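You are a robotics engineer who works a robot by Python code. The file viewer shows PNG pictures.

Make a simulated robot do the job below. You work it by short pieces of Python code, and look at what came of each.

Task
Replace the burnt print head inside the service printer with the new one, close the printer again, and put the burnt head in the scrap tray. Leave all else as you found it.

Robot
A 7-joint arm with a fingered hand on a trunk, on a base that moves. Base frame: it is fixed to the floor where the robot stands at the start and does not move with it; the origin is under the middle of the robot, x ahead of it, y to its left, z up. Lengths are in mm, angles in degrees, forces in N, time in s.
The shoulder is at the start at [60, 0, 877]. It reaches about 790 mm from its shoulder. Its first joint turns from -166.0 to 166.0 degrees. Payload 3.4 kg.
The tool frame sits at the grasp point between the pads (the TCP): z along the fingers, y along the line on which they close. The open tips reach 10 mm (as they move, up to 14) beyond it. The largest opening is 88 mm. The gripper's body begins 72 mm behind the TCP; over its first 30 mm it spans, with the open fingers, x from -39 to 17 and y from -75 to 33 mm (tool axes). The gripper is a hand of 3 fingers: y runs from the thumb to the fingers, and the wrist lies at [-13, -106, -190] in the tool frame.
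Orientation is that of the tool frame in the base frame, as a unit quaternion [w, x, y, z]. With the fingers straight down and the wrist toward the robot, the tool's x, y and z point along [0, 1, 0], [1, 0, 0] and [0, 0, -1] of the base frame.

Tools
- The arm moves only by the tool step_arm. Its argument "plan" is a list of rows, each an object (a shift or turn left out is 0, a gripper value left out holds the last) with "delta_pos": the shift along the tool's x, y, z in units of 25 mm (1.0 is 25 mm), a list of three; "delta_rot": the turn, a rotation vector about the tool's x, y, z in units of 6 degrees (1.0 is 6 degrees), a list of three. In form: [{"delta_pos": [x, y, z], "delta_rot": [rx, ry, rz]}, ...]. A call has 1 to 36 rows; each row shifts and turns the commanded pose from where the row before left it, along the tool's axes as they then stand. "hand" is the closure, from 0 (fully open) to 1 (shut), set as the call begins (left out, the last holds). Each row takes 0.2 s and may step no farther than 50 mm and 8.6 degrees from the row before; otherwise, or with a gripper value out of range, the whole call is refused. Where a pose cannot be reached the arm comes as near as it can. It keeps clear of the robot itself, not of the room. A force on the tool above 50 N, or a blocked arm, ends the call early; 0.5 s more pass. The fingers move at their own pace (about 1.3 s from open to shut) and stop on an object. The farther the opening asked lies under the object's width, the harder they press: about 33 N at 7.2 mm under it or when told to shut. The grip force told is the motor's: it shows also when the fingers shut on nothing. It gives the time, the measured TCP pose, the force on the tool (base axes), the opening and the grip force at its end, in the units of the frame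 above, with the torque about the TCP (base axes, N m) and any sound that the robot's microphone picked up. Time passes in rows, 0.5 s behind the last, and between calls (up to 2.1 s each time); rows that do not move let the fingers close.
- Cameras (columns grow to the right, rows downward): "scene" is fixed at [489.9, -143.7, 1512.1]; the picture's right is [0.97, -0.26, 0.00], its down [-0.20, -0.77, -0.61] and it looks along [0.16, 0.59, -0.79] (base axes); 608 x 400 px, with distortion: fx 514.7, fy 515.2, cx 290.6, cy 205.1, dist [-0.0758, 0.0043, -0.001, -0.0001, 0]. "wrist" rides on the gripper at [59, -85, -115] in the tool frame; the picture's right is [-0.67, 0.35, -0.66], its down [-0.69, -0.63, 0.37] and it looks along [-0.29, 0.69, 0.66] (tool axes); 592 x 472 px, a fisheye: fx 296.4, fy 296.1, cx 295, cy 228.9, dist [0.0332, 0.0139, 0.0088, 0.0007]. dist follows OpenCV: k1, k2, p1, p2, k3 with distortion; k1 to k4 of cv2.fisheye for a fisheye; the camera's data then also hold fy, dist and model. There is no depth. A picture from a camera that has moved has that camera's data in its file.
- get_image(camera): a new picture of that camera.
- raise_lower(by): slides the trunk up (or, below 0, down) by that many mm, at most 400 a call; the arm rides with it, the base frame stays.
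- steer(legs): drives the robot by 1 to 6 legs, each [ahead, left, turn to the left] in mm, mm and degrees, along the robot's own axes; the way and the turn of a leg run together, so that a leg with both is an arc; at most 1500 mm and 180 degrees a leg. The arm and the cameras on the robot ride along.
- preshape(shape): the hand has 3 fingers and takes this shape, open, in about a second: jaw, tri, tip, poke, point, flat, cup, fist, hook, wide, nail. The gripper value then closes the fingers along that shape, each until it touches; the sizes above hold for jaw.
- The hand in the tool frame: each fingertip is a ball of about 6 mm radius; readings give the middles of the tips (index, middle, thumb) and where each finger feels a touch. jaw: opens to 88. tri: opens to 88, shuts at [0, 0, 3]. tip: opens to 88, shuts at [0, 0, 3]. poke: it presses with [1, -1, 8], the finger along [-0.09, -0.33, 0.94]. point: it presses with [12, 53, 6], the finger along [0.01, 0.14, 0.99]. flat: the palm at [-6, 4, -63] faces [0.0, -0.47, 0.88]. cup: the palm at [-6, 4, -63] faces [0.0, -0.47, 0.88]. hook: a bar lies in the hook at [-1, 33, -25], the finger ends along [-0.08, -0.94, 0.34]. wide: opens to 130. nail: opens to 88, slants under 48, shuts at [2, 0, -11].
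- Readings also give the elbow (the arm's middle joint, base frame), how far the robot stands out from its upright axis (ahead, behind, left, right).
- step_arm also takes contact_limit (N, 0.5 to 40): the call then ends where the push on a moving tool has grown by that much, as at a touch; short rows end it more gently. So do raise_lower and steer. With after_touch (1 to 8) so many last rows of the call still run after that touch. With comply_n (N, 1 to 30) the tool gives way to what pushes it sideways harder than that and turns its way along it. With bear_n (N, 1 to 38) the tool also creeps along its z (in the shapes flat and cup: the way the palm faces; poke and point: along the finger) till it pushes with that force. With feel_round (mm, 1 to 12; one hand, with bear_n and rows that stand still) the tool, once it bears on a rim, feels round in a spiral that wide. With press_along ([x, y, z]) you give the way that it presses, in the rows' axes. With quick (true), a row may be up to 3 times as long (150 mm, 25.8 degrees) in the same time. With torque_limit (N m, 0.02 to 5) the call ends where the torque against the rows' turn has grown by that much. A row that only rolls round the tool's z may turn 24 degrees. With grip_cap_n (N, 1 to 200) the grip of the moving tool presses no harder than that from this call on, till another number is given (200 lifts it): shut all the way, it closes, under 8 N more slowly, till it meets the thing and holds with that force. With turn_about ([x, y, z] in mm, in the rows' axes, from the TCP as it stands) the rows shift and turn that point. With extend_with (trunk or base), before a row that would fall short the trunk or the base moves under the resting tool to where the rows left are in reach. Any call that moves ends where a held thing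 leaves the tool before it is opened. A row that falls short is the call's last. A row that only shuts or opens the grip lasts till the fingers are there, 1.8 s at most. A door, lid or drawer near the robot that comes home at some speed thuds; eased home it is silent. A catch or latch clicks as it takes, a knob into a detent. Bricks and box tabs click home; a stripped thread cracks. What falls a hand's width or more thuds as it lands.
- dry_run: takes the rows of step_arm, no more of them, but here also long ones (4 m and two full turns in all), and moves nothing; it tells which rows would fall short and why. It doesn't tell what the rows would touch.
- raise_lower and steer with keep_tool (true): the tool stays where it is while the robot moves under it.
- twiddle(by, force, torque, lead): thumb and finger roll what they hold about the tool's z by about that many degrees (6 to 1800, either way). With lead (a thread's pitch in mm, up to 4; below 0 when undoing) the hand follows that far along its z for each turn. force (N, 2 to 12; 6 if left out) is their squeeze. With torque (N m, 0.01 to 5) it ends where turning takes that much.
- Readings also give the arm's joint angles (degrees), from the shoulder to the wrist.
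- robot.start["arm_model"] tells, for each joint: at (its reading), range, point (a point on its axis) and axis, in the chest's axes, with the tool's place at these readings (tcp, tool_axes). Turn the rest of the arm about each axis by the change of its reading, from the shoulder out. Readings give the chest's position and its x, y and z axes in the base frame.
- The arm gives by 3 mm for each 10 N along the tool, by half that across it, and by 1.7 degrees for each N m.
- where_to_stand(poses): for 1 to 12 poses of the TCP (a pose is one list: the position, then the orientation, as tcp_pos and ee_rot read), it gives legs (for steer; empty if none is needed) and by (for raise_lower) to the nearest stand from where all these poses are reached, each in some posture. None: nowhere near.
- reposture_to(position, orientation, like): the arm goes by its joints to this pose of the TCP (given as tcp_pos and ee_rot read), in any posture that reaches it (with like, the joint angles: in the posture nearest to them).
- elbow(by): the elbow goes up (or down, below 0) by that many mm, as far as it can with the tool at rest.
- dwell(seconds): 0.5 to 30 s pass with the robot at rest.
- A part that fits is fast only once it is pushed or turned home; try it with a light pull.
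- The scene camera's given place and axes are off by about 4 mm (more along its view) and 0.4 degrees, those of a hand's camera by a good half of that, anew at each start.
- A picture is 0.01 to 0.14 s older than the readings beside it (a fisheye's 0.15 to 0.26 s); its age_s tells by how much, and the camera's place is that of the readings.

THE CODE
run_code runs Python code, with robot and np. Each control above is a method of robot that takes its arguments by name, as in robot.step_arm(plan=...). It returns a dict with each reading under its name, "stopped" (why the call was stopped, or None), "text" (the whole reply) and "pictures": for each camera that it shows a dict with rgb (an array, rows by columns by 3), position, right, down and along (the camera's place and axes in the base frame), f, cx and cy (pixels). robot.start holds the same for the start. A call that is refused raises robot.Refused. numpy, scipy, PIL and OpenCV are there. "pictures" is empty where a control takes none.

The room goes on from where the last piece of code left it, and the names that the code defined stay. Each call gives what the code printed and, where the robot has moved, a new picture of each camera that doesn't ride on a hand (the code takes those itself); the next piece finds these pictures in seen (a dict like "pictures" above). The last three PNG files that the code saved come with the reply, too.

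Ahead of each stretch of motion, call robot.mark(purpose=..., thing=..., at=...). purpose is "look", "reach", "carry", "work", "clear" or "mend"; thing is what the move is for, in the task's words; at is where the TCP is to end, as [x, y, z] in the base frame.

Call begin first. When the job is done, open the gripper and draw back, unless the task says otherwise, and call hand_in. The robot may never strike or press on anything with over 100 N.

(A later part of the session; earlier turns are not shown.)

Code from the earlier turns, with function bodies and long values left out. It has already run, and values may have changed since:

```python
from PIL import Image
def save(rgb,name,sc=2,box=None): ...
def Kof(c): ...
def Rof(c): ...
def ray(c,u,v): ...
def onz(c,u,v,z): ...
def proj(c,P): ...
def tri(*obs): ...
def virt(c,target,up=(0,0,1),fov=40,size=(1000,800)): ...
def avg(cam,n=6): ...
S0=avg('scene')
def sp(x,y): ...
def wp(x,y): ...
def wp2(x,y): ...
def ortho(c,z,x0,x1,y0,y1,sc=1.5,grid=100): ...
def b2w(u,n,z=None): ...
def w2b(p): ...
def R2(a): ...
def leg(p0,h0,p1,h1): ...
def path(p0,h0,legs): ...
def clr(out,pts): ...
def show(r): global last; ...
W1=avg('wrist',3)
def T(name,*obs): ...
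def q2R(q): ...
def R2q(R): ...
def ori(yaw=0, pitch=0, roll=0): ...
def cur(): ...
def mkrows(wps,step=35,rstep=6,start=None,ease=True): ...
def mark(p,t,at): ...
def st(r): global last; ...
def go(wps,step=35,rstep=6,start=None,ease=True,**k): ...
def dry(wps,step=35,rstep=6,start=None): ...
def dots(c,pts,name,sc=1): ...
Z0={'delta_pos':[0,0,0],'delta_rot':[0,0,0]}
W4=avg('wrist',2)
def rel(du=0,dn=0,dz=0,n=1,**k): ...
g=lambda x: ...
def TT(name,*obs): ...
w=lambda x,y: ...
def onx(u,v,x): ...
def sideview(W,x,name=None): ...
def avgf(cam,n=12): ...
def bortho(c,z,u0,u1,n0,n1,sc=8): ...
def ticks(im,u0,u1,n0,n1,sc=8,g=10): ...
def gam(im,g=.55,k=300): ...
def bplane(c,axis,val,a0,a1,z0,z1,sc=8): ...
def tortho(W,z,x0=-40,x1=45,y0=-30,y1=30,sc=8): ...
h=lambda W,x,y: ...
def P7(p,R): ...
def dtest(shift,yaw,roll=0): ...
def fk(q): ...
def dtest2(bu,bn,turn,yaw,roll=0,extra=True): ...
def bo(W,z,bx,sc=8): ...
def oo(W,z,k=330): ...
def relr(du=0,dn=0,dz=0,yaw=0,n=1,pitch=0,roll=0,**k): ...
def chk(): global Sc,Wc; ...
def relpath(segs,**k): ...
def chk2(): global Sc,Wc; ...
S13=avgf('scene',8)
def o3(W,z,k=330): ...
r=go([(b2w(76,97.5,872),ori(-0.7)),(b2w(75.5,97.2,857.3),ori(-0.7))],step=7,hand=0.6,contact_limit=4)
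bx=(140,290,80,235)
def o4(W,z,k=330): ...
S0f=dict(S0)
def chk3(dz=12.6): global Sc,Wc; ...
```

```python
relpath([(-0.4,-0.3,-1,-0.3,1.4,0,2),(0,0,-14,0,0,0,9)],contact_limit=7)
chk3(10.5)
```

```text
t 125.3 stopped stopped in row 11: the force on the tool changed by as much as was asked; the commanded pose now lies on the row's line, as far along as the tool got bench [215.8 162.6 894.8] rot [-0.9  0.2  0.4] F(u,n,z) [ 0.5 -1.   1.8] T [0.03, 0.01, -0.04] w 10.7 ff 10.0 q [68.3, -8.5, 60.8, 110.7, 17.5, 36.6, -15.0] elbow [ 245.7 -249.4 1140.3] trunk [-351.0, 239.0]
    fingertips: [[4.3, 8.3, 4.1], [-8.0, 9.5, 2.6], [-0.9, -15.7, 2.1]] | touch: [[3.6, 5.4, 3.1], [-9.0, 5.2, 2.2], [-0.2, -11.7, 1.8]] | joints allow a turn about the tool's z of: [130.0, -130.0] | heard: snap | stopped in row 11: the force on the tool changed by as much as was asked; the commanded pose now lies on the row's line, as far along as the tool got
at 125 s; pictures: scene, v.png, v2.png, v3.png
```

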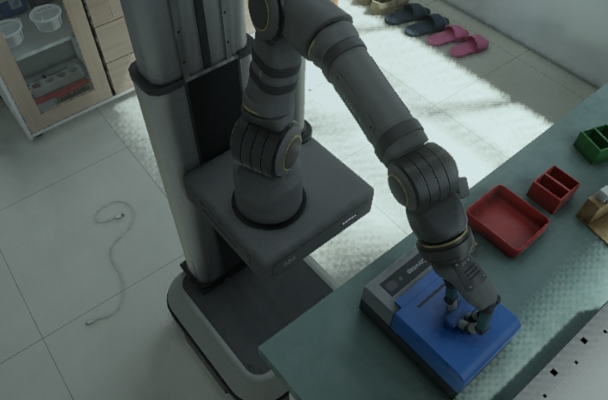

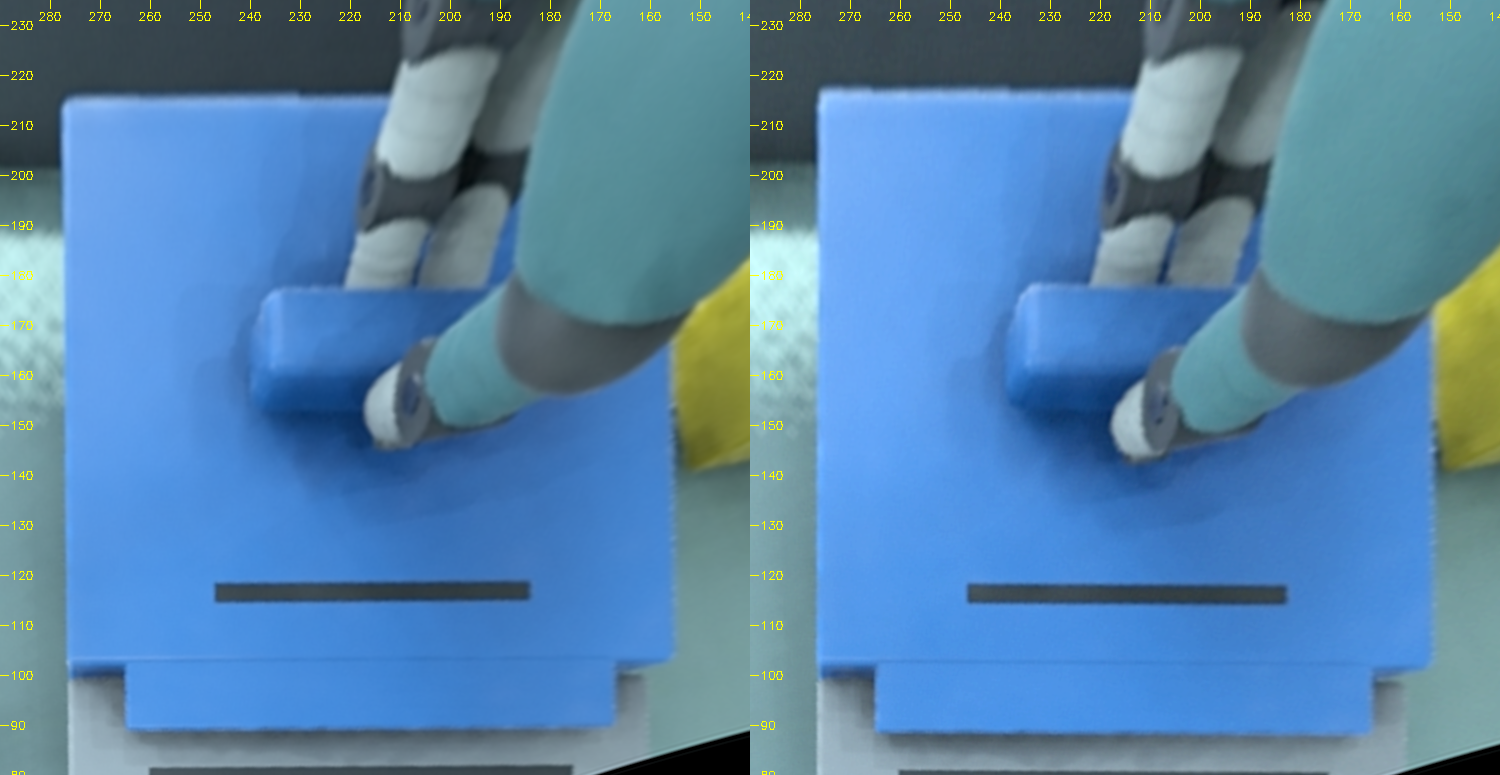

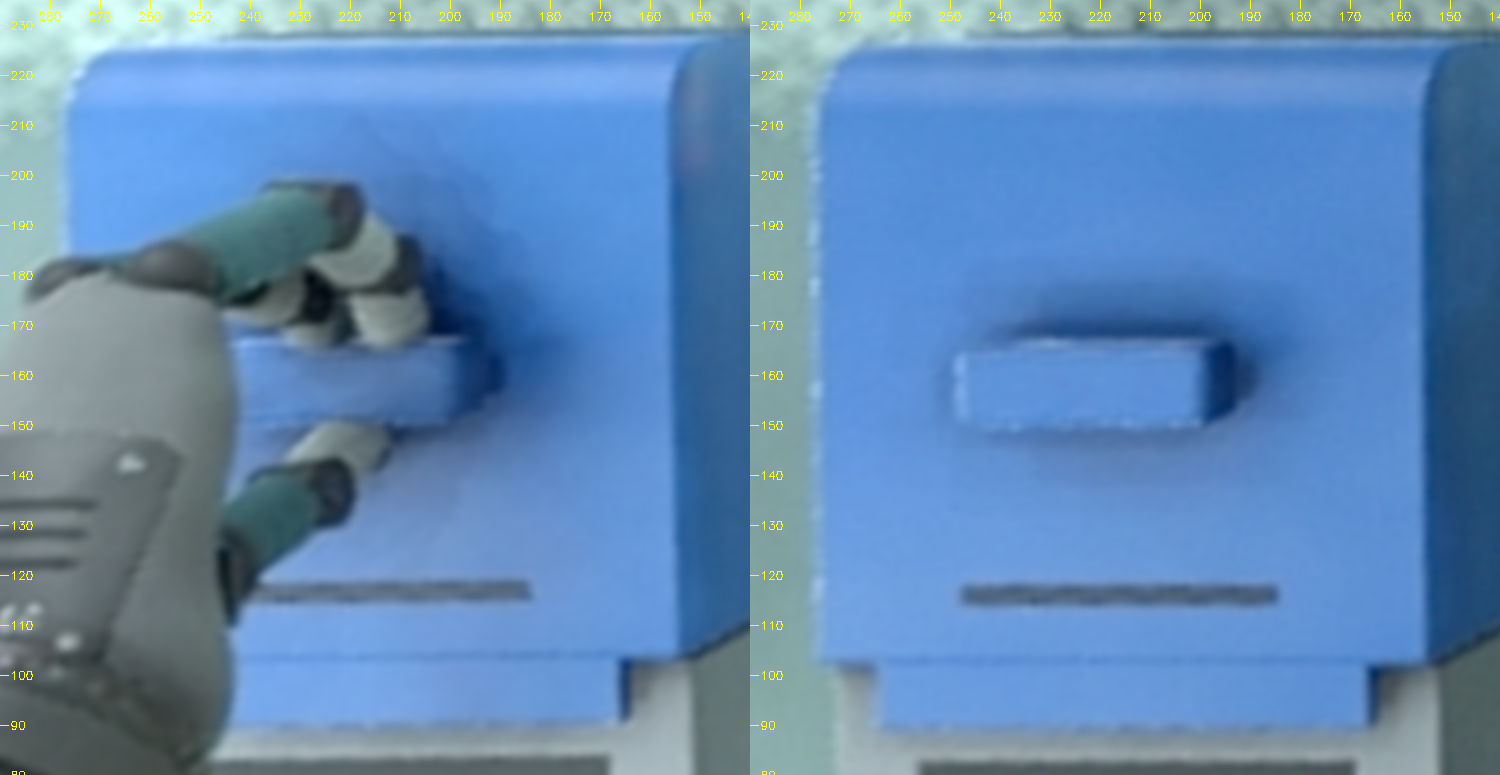

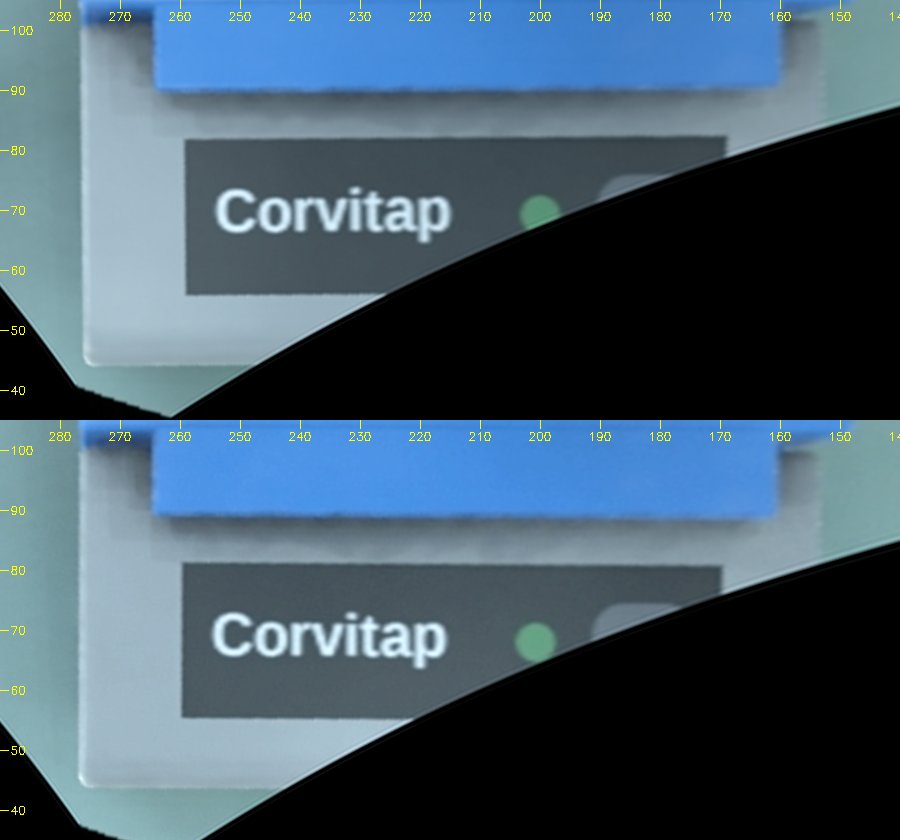

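```python
mark('clear','blue top cover of the printer',b2w(216,162,920))
st(robot.step_arm(plan=[Z0],hand=0.58))
wpc=[(b2w(218,161,922),ori()),(b2w(290,120,925),ori()),(b2w(343,84,885),ori(-1)),(b2w(348,80,850),ori(-2))]
rows=mkrows(wpc,26,5);d=robot.dry_run(plan=rows)['text'];print(d)
if d.startswith('every'):
    mark('reach','burnt print head',b2w(348,80,819))
    st(robot.step_arm(plan=rows))
    W41=avgf('wrist',5);S14=avgf('scene',10); save(W41['rgb'].astype(np.uint8),'w.png',1.5)
    bx=(140,290,25,235); save(np.hstack([o4(S14,882,450),o4(S0f,882,450)]),'v2.png',1)
    b=(305,395,50,110); save(np.hstack([ticks(gam(bortho(W,827,*b,sc=8),.8,k),*b,sc=8) for W,k in ((W41,330),(S13,450))]),'v.png',1)
```

```text
t 126.7 stopped None bench [214.9 163.6 893.5] rot [-0.9  0.2  0.4] F(u,n,z) [-0.2  0.9 -0.1] T [0.0, -0.03, -0.01] w 35.1 ff 0.0 q [68.3, -8.5, 60.8, 110.8, 17.4, 36.4, -15.0] elbow [ 245.7 -249.4 1140.3] trunk [-351.0, 239.0]
    mean force: [0.11, 0.59, 0.66] | fingertips: [[5.2, 23.6, 3.8], [-8.6, 24.3, 2.3], [-0.8, -26.5, 2.6]] | joints allow a turn about the tool's z of: [130.0, -130.0]
every row is in reach
fingertips at the last pose, as now bent (base frame): [[884.0, 194.0, 846.0], [871.0, 189.0, 847.0], [860.0, 238.0, 847.0]]
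t 129.7 stopped None bench [348.1  79.9 850.1] rot [-0.4  0.   2. ] F(u,n,z) [0.5 0.  0.4] T [0.01, -0.01, 0.0] w 35.6 ff 0.1 q [40.7, -27.0, 56.1, 127.9, 16.9, 32.8, 10.6] elbow [ 303.7 -324.9 1120.1] trunk [-351.0, 239.0]
    fingertips: [[4.8, 24.1, 4.3], [-8.6, 24.3, 2.3], [-0.5, -24.8, 2.9]] | joints allow a turn about the tool's z of: [0.0, -210.0]
at 130 s; pictures: scene, w.png, v2.png, v.png
```

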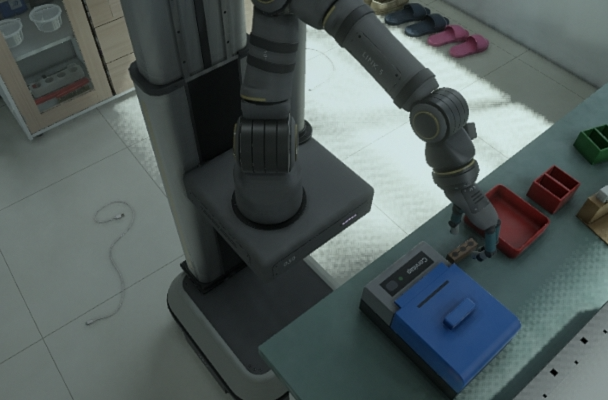

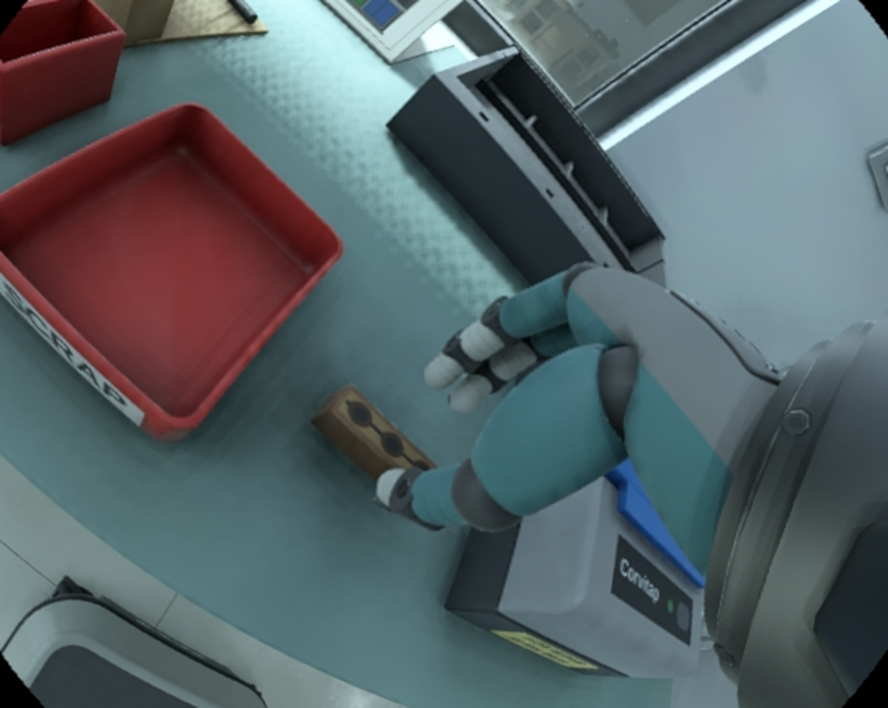

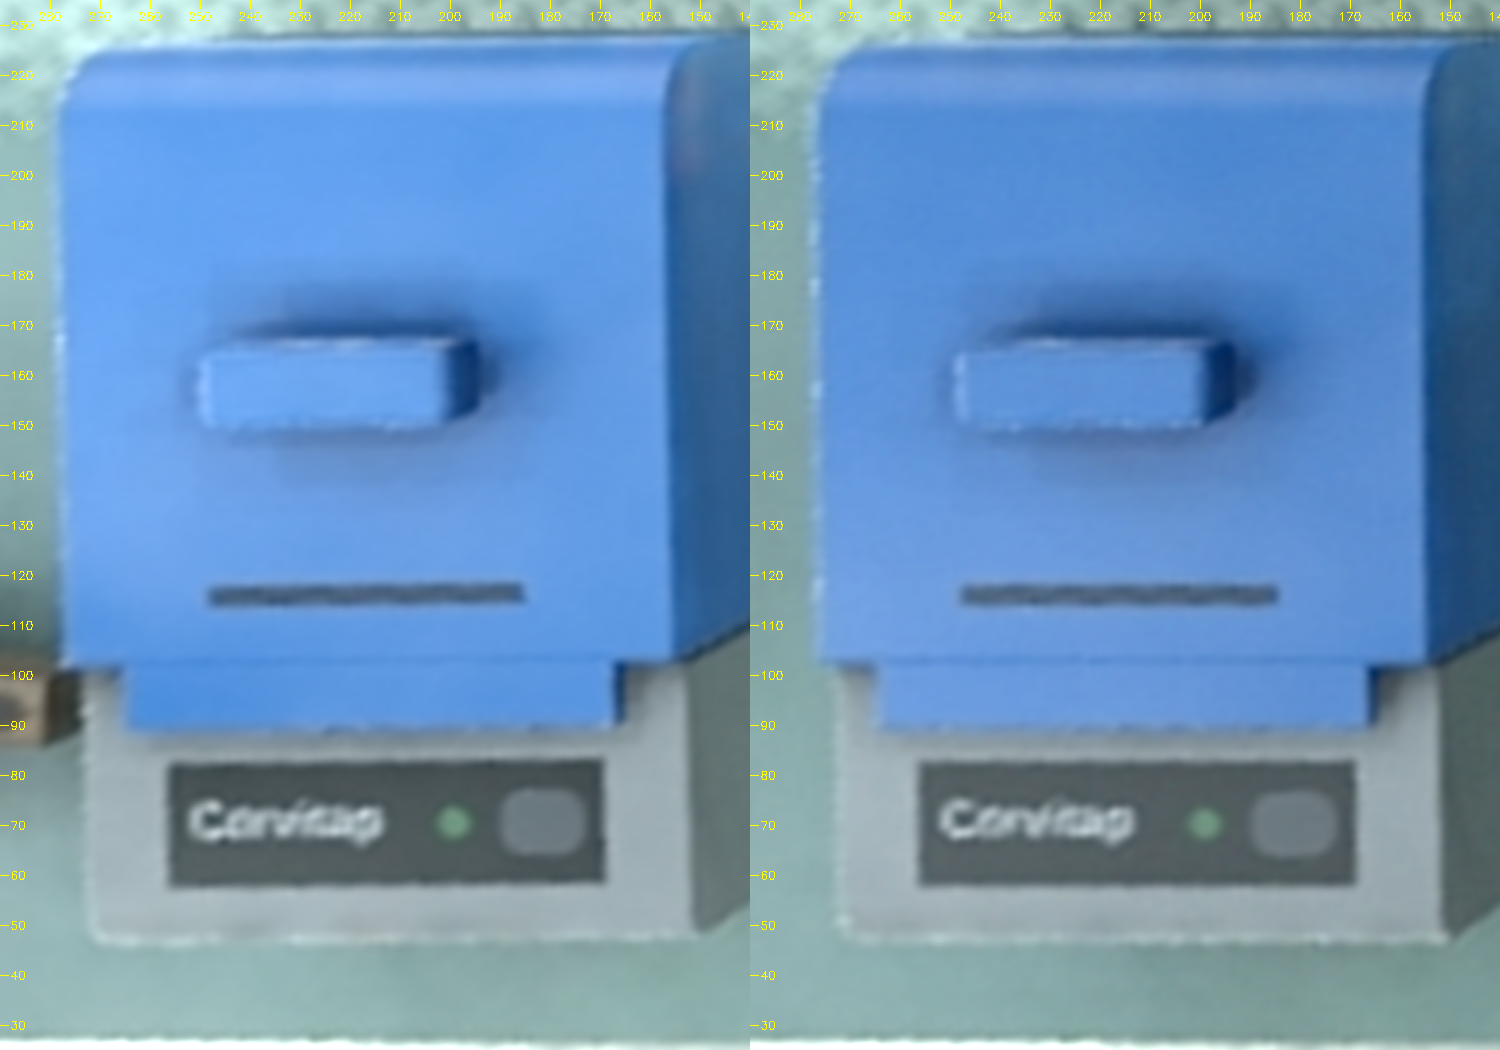

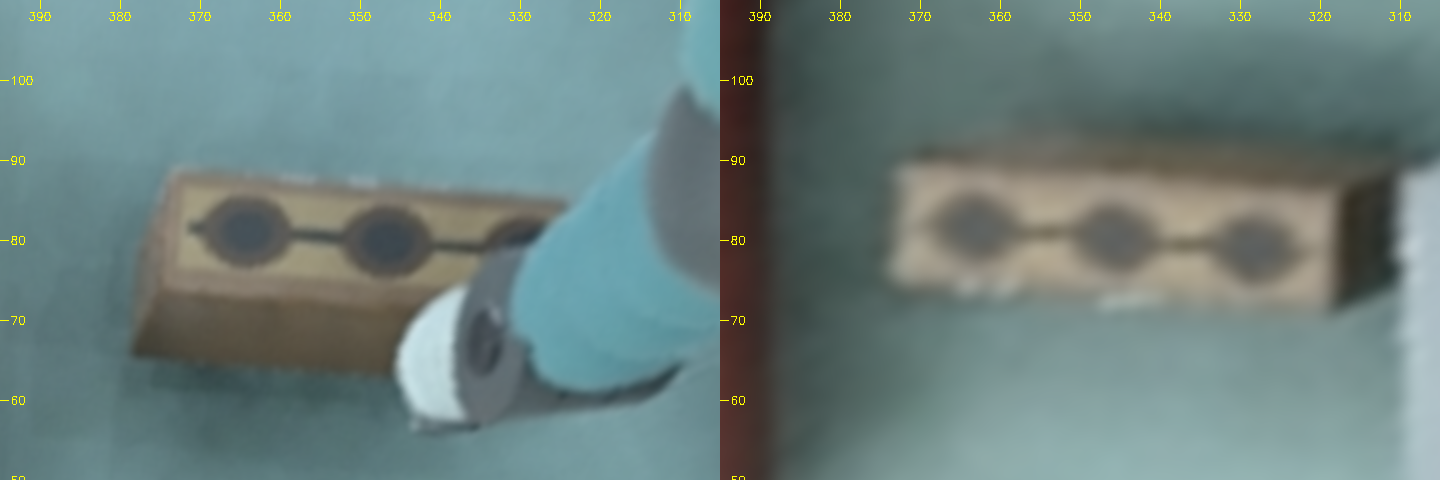

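```python
g=[(b2w(347.8,80.5,819.5),ori(-4))]
wpt=[(b2w(352,81,858),ori(-3)),(b2w(410,84,868),ori(0)),(b2w(456,87,856),ori(0)),(b2w(459,87,830),ori(0))]
d=robot.dry_run(plan=mkrows(g+wpt,24,5))['text'];print(d)
if d.startswith('every'):
    r=go(g,step=7,contact_limit=3)
    if not r['stopped']:
        mark('work','burnt print head',b2w(348,80.5,819.5))
        r=st(robot.step_arm(plan=[Z0]*2,hand=1.0,grip_cap_n=9))
W42=avgf('wrist',3); save(W42['rgb'].astype(np.uint8),'w.png',1.5)
```

```text
every row is in reach
fingertips at the last pose, as now bent (base frame): [[990.0, 232.0, 826.0], [976.0, 227.0, 827.0], [964.0, 275.0, 827.0]]
t 131.8 stopped None bench [349.4  80.8 817.1] rot [0.  0.  3.9] F(u,n,z) [-0.5  0.9 -0.6] T [-0.02, -0.04, -0.01] w 35.6 ff 0.1 q [45.7, -25.7, 63.5, 130.9, 15.6, 27.3, 15.1] elbow [ 310.1 -317.  1118.3] trunk [-351.0, 239.0]
    fingertips: [[4.8, 24.1, 4.3], [-8.6, 24.3, 2.3], [-0.5, -24.8, 2.9]] | joints allow a turn about the tool's z of: [0.0, -220.0]
t 133.7 stopped None bench [349.4  80.9 817.2] rot [0.  0.  3.9] F(u,n,z) [-0.9 -0.5  0.6] T [0.03, 0.0, -0.03] w 8.2 ff 9.1 q [45.8, -25.6, 63.5, 130.8, 15.6, 27.3, 15.1] elbow [ 310.1 -317.  1118.3] trunk [-351.0, 239.0]
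    mean force: [0.16, -0.06, 0.17] | fingertips: [[4.8, 8.8, 4.1], [-8.8, 9.7, 2.9], [0.3, -15.3, 2.9]] | touch: [[4.5, 5.6, 4.2], [-9.0, 5.5, 3.1], [0.1, -10.9, 3.0]] | joints allow a turn about the tool's z of: [0.0, -220.0]
at 134 s; pictures: scene, w.png
```

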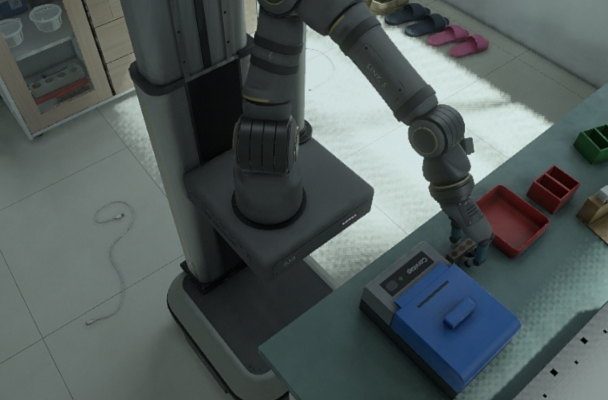

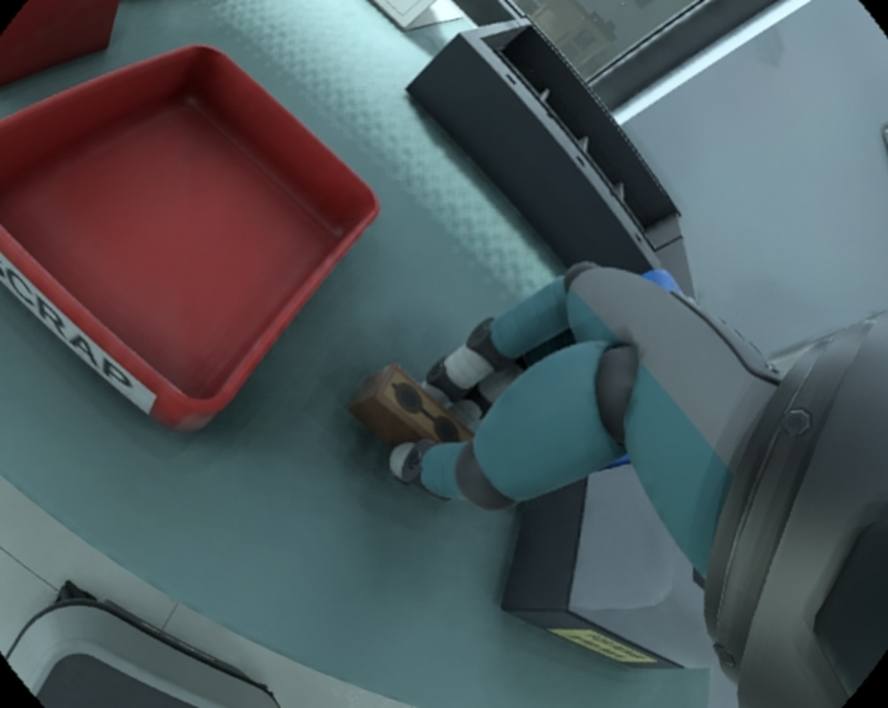

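```python
mark('carry','burnt print head',b2w(459,88,821))
go(wpt,step=22,rstep=5)
r=relpath([(0,0,-15,0,0,0,6)],contact_limit=2.5)
W43=avgf('wrist',4); save(W43['rgb'].astype(np.uint8),'w.png',2)
```

```text
t 136.2 stopped None bench [459.3  86.5 832.1] rot [ 0.1 -0.1  0.2] F(u,n,z) [ 0.4  0.4 -1. ] T [0.02, -0.01, 0.02] w 7.8 ff 9.5 q [61.0, -28.6, 89.7, 114.3, 12.7, 34.7, 28.9] elbow [ 345.1 -298.8 1105.1] trunk [-351.0, 239.0]
    fingertips: [[4.8, 8.8, 4.1], [-9.8, 10.1, 3.2], [0.9, -14.9, 3.5]] | touch: [[5.4, 5.0, 3.8], [-9.7, 5.1, 4.1], [0.5, -10.7, 2.9]] | joints allow a turn about the tool's z of: [0.0, -180.0]
t 137.9 stopped stopped in row 6: the force on the tool changed by as much as was asked; the commanded pose now lies on the row's line, as far along as the tool got bench [459.5  87.4 822.9] rot [0.  0.  0.2] F(u,n,z) [ 0.2 -0.2  1. ] T [0.02, 0.0, 0.04] w 7.8 ff 8.8 q [62.2, -28.9, 91.3, 115.3, 13.2, 33.0, 29.0] elbow [ 344.6 -297.4 1104.8] trunk [-351.0, 239.0]
    fingertips: [[4.8, 8.8, 4.1], [-9.8, 10.1, 3.2], [0.9, -14.9, 3.5]] | touch: [[5.0, 5.5, 3.7], [-10.8, 5.3, 2.5], [1.4, -11.2, 3.3]] | joints allow a turn about the tool's z of: [0.0, -30.0] | stopped in row 6: the force on the tool changed by as much as was asked; the commanded pose now lies on the row's line, as far along as the tool got
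at 138 s; pictures: scene, w.png
```

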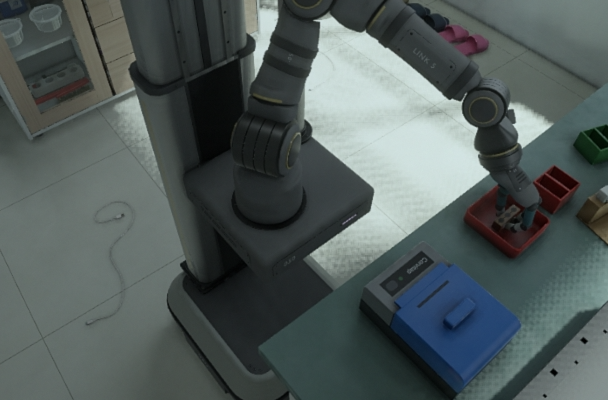

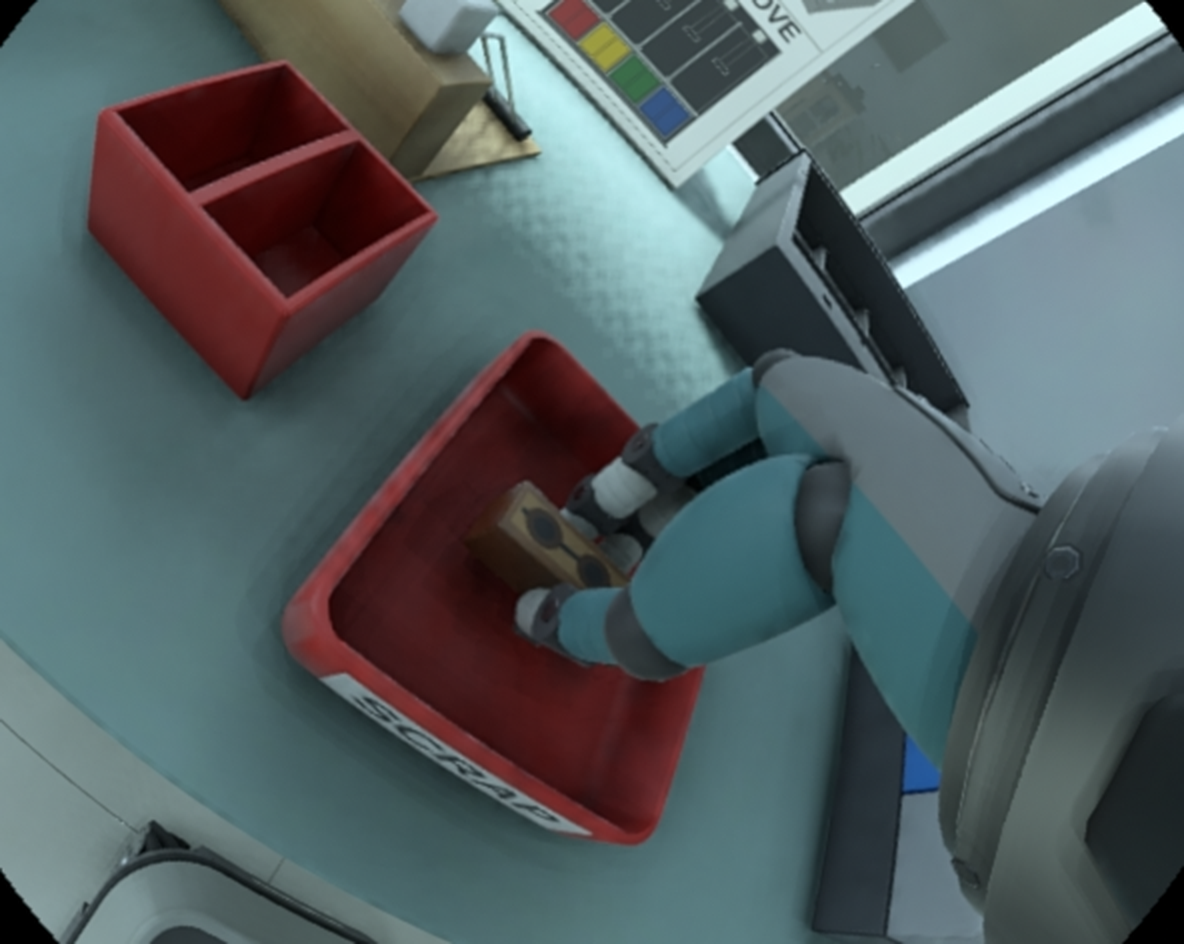

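```python
mark('clear','burnt print head',b2w(470,60,960))
st(robot.step_arm(plan=[Z0],hand=0.6))
go([(b2w(459.5,87,862),ori())],step=14,ease=False)
go([(b2w(470,62,960),ori())],step=26,hand=0.0)
W44=avgf('wrist',4); save(W44['rgb'].astype(np.uint8),'w.png',2)
S15=avgf('scene',8)
save(np.hstack([np.array(Image.fromarray(gam(x['rgb'],.8,380).astype(np.uint8)).crop((330,110,608,400)).resize((834,870),Image.LANCZOS)) for x in (S15,S0f)]),'v.png',1)
save(np.vstack([bplane(W44,'u',277,30,235,790,900,5),bplane(W1,'u',277,30,235,790,900,5)]),'v2.png',1)
```

```text
t 139.2 stopped None bench [459.3  87.1 821.5] rot [0.  0.  0.2] F(u,n,z) [-0.8  0.2 -1. ] T [0.01, 0.01, 0.0] w 33.3 ff 0.1 q [62.0, -28.9, 91.1, 115.5, 13.2, 32.9, 29.0] elbow [ 344.5 -297.  1108.2] trunk [-351.0, 239.0]
    mean force: [-0.02, 0.03, 0.62] | fingertips: [[5.6, 24.6, 3.1], [-9.0, 24.2, 3.1], [-0.1, -25.2, 3.2]] | joints allow a turn about the tool's z of: [0.0, -30.0]
t 140.4 stopped None bench [459.1  86.  863.7] rot [0.  0.  0.2] F(u,n,z) [-0.7 -0.4 -0.3] T [0.02, 0.02, -0.02] w 33.4 ff 0.1 q [57.0, -27.6, 84.1, 111.1, 11.3, 39.9, 28.4] elbow [ 335.  -306.5 1107. ] trunk [-351.0, 239.0]
    fingertips: [[5.6, 24.6, 3.1], [-9.0, 24.2, 3.1], [0.0, -24.1, 2.9]] | joints allow a turn about the tool's z of: [0.0, -170.0]
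t 142.2 stopped None bench [469.5  63.9 959.7] rot [-0.1 -0.  -0.2] F(u,n,z) [ 0.3 -0.4 -0.2] T [-0.02, 0.02, 0.02] w 82.5 ff 0.0 q [46.0, -26.2, 71.7, 98.6, 7.7, 56.7, 29.1] elbow [ 315.6 -321.3 1118. ] trunk [-351.0, 239.0]
    fingertips: [[4.8, 48.5, 1.8], [-9.3, 49.8, 3.9], [0.3, -49.8, 0.9]] | joints allow a turn about the tool's z of: [0.0, -150.0]
at 142 s; pictures: scene, w.png, v.png, v2.png
```

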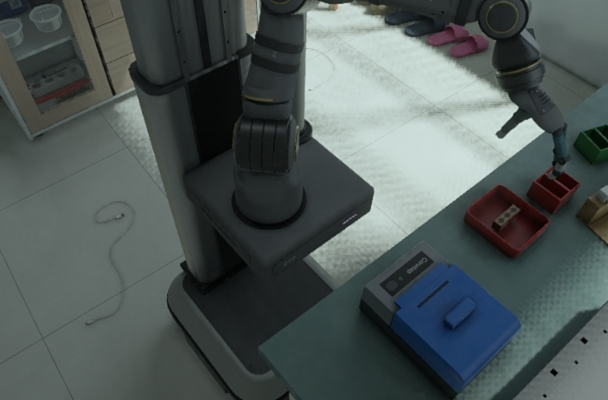

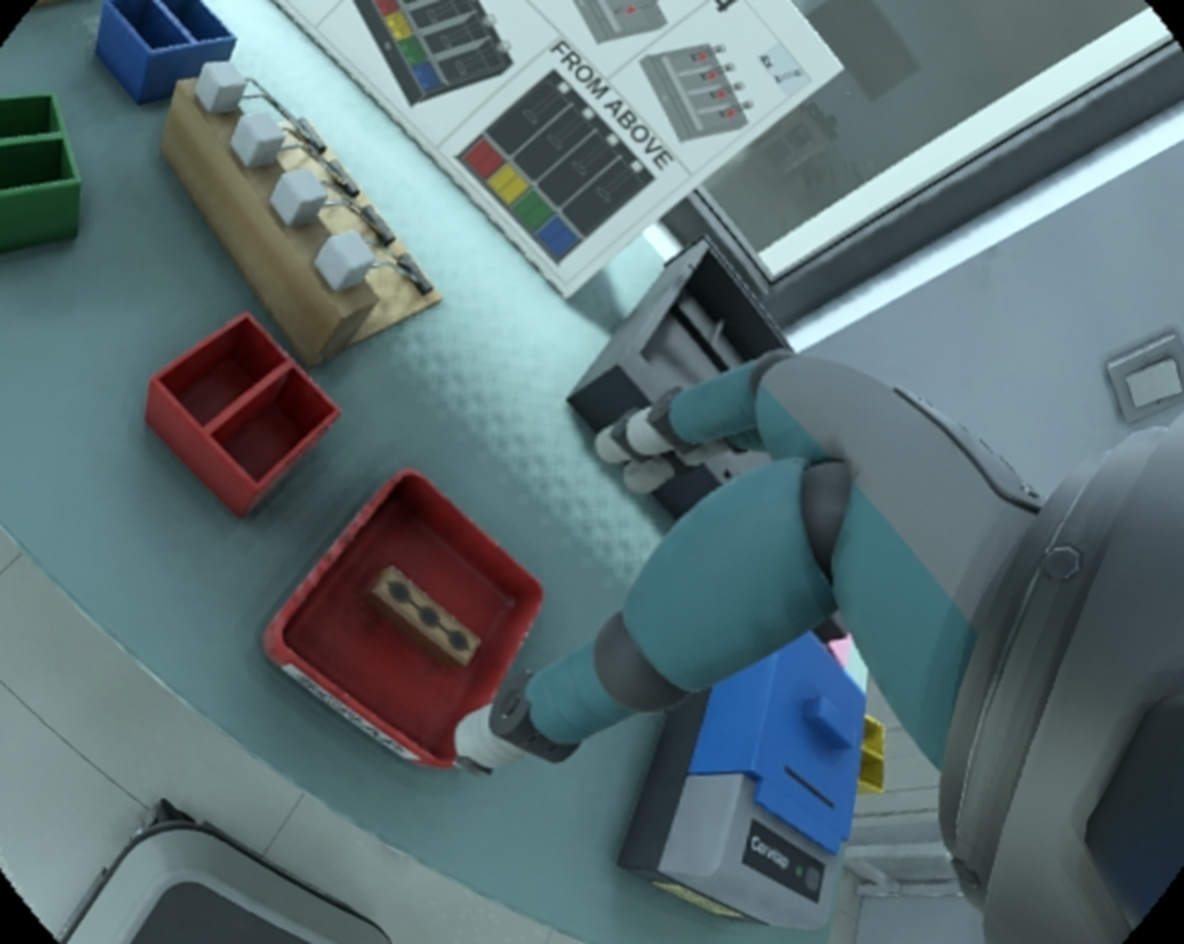

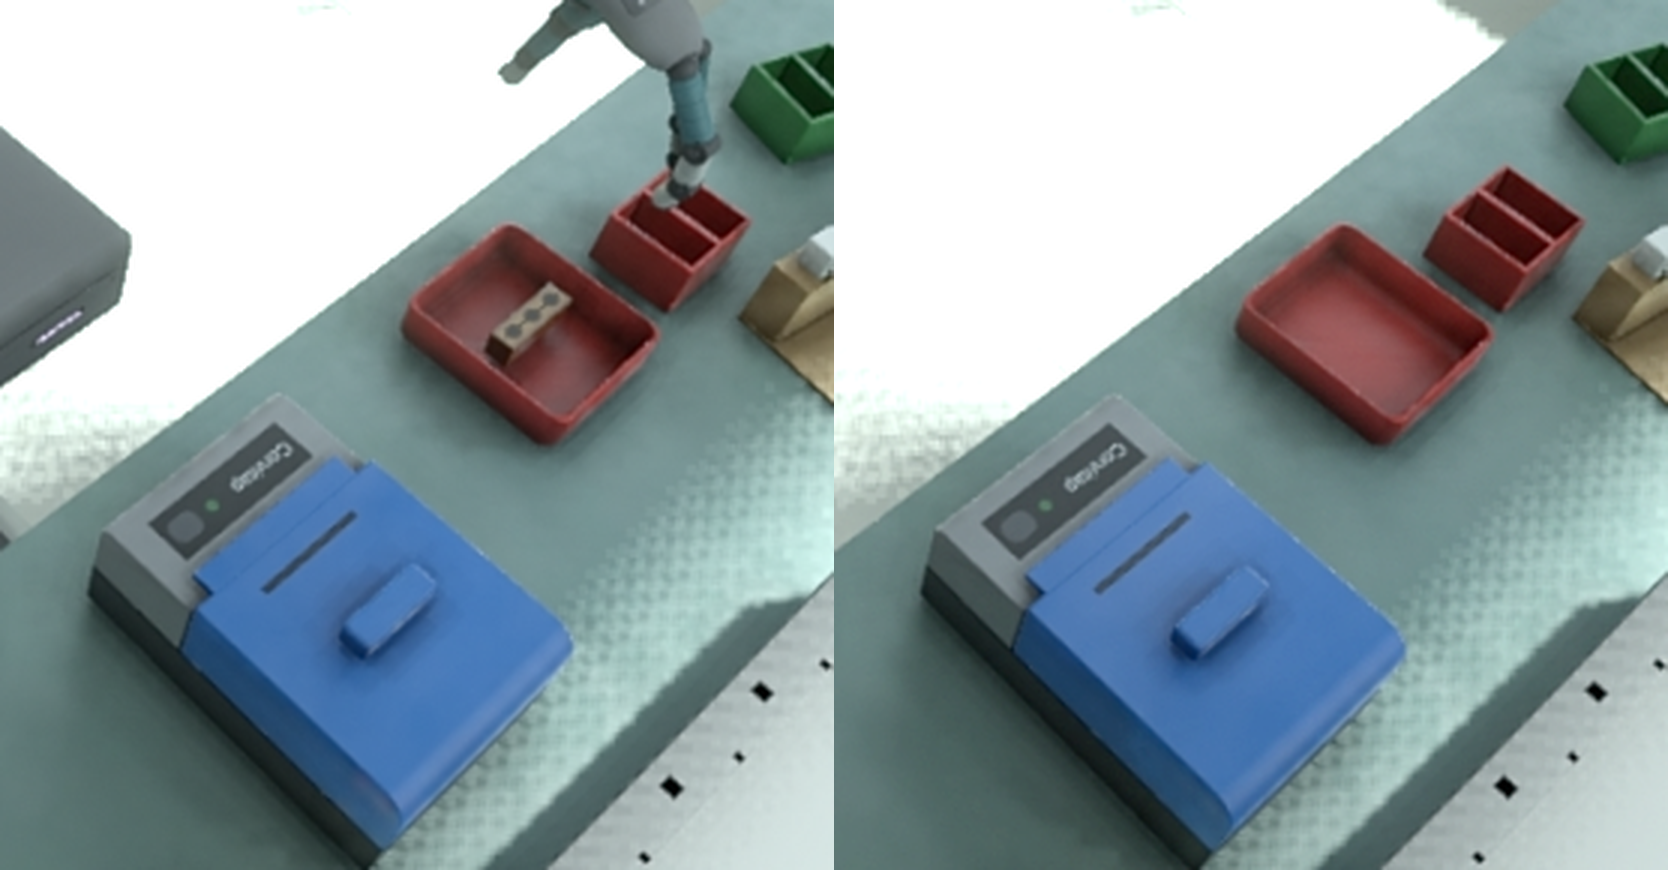

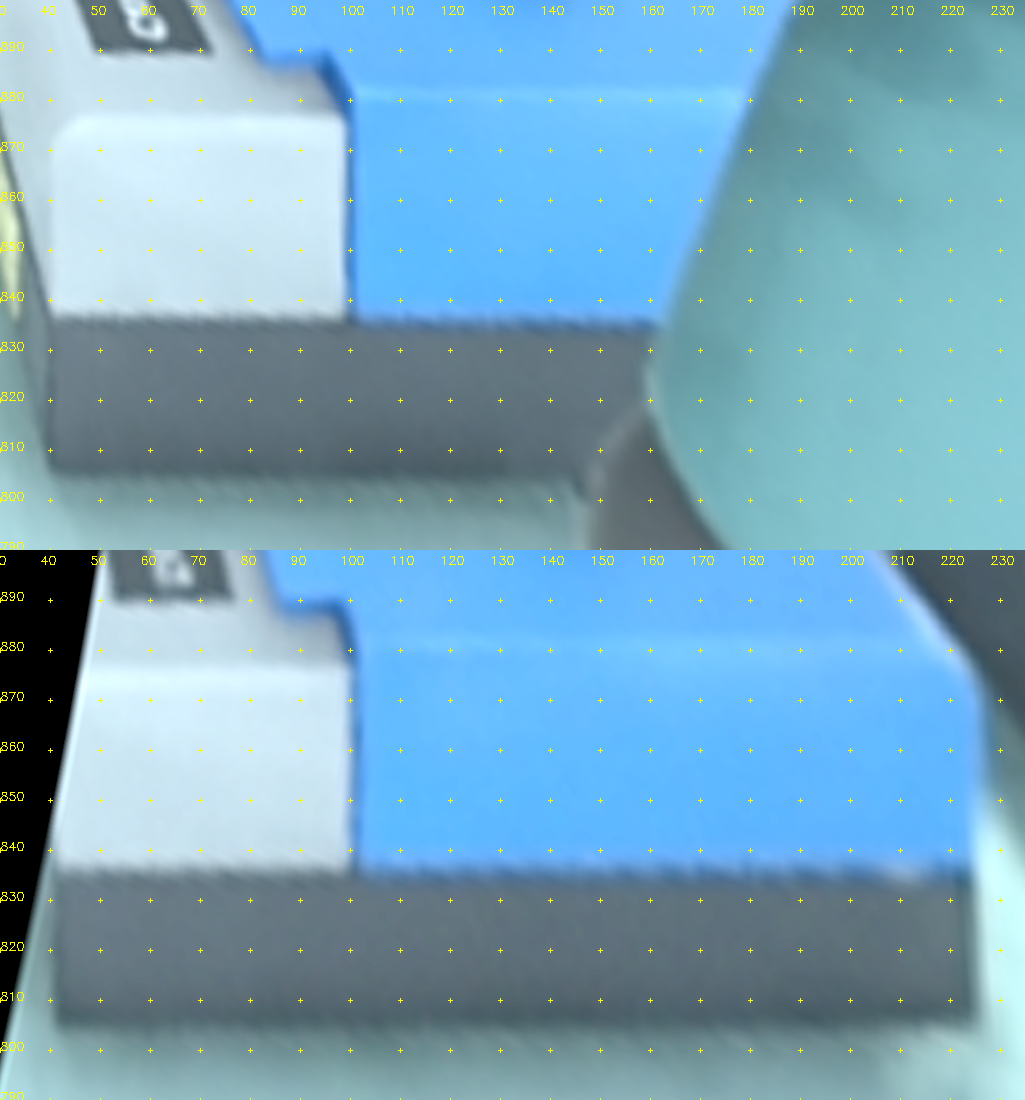

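Request:
hand_in()

```text
Handed in.
```

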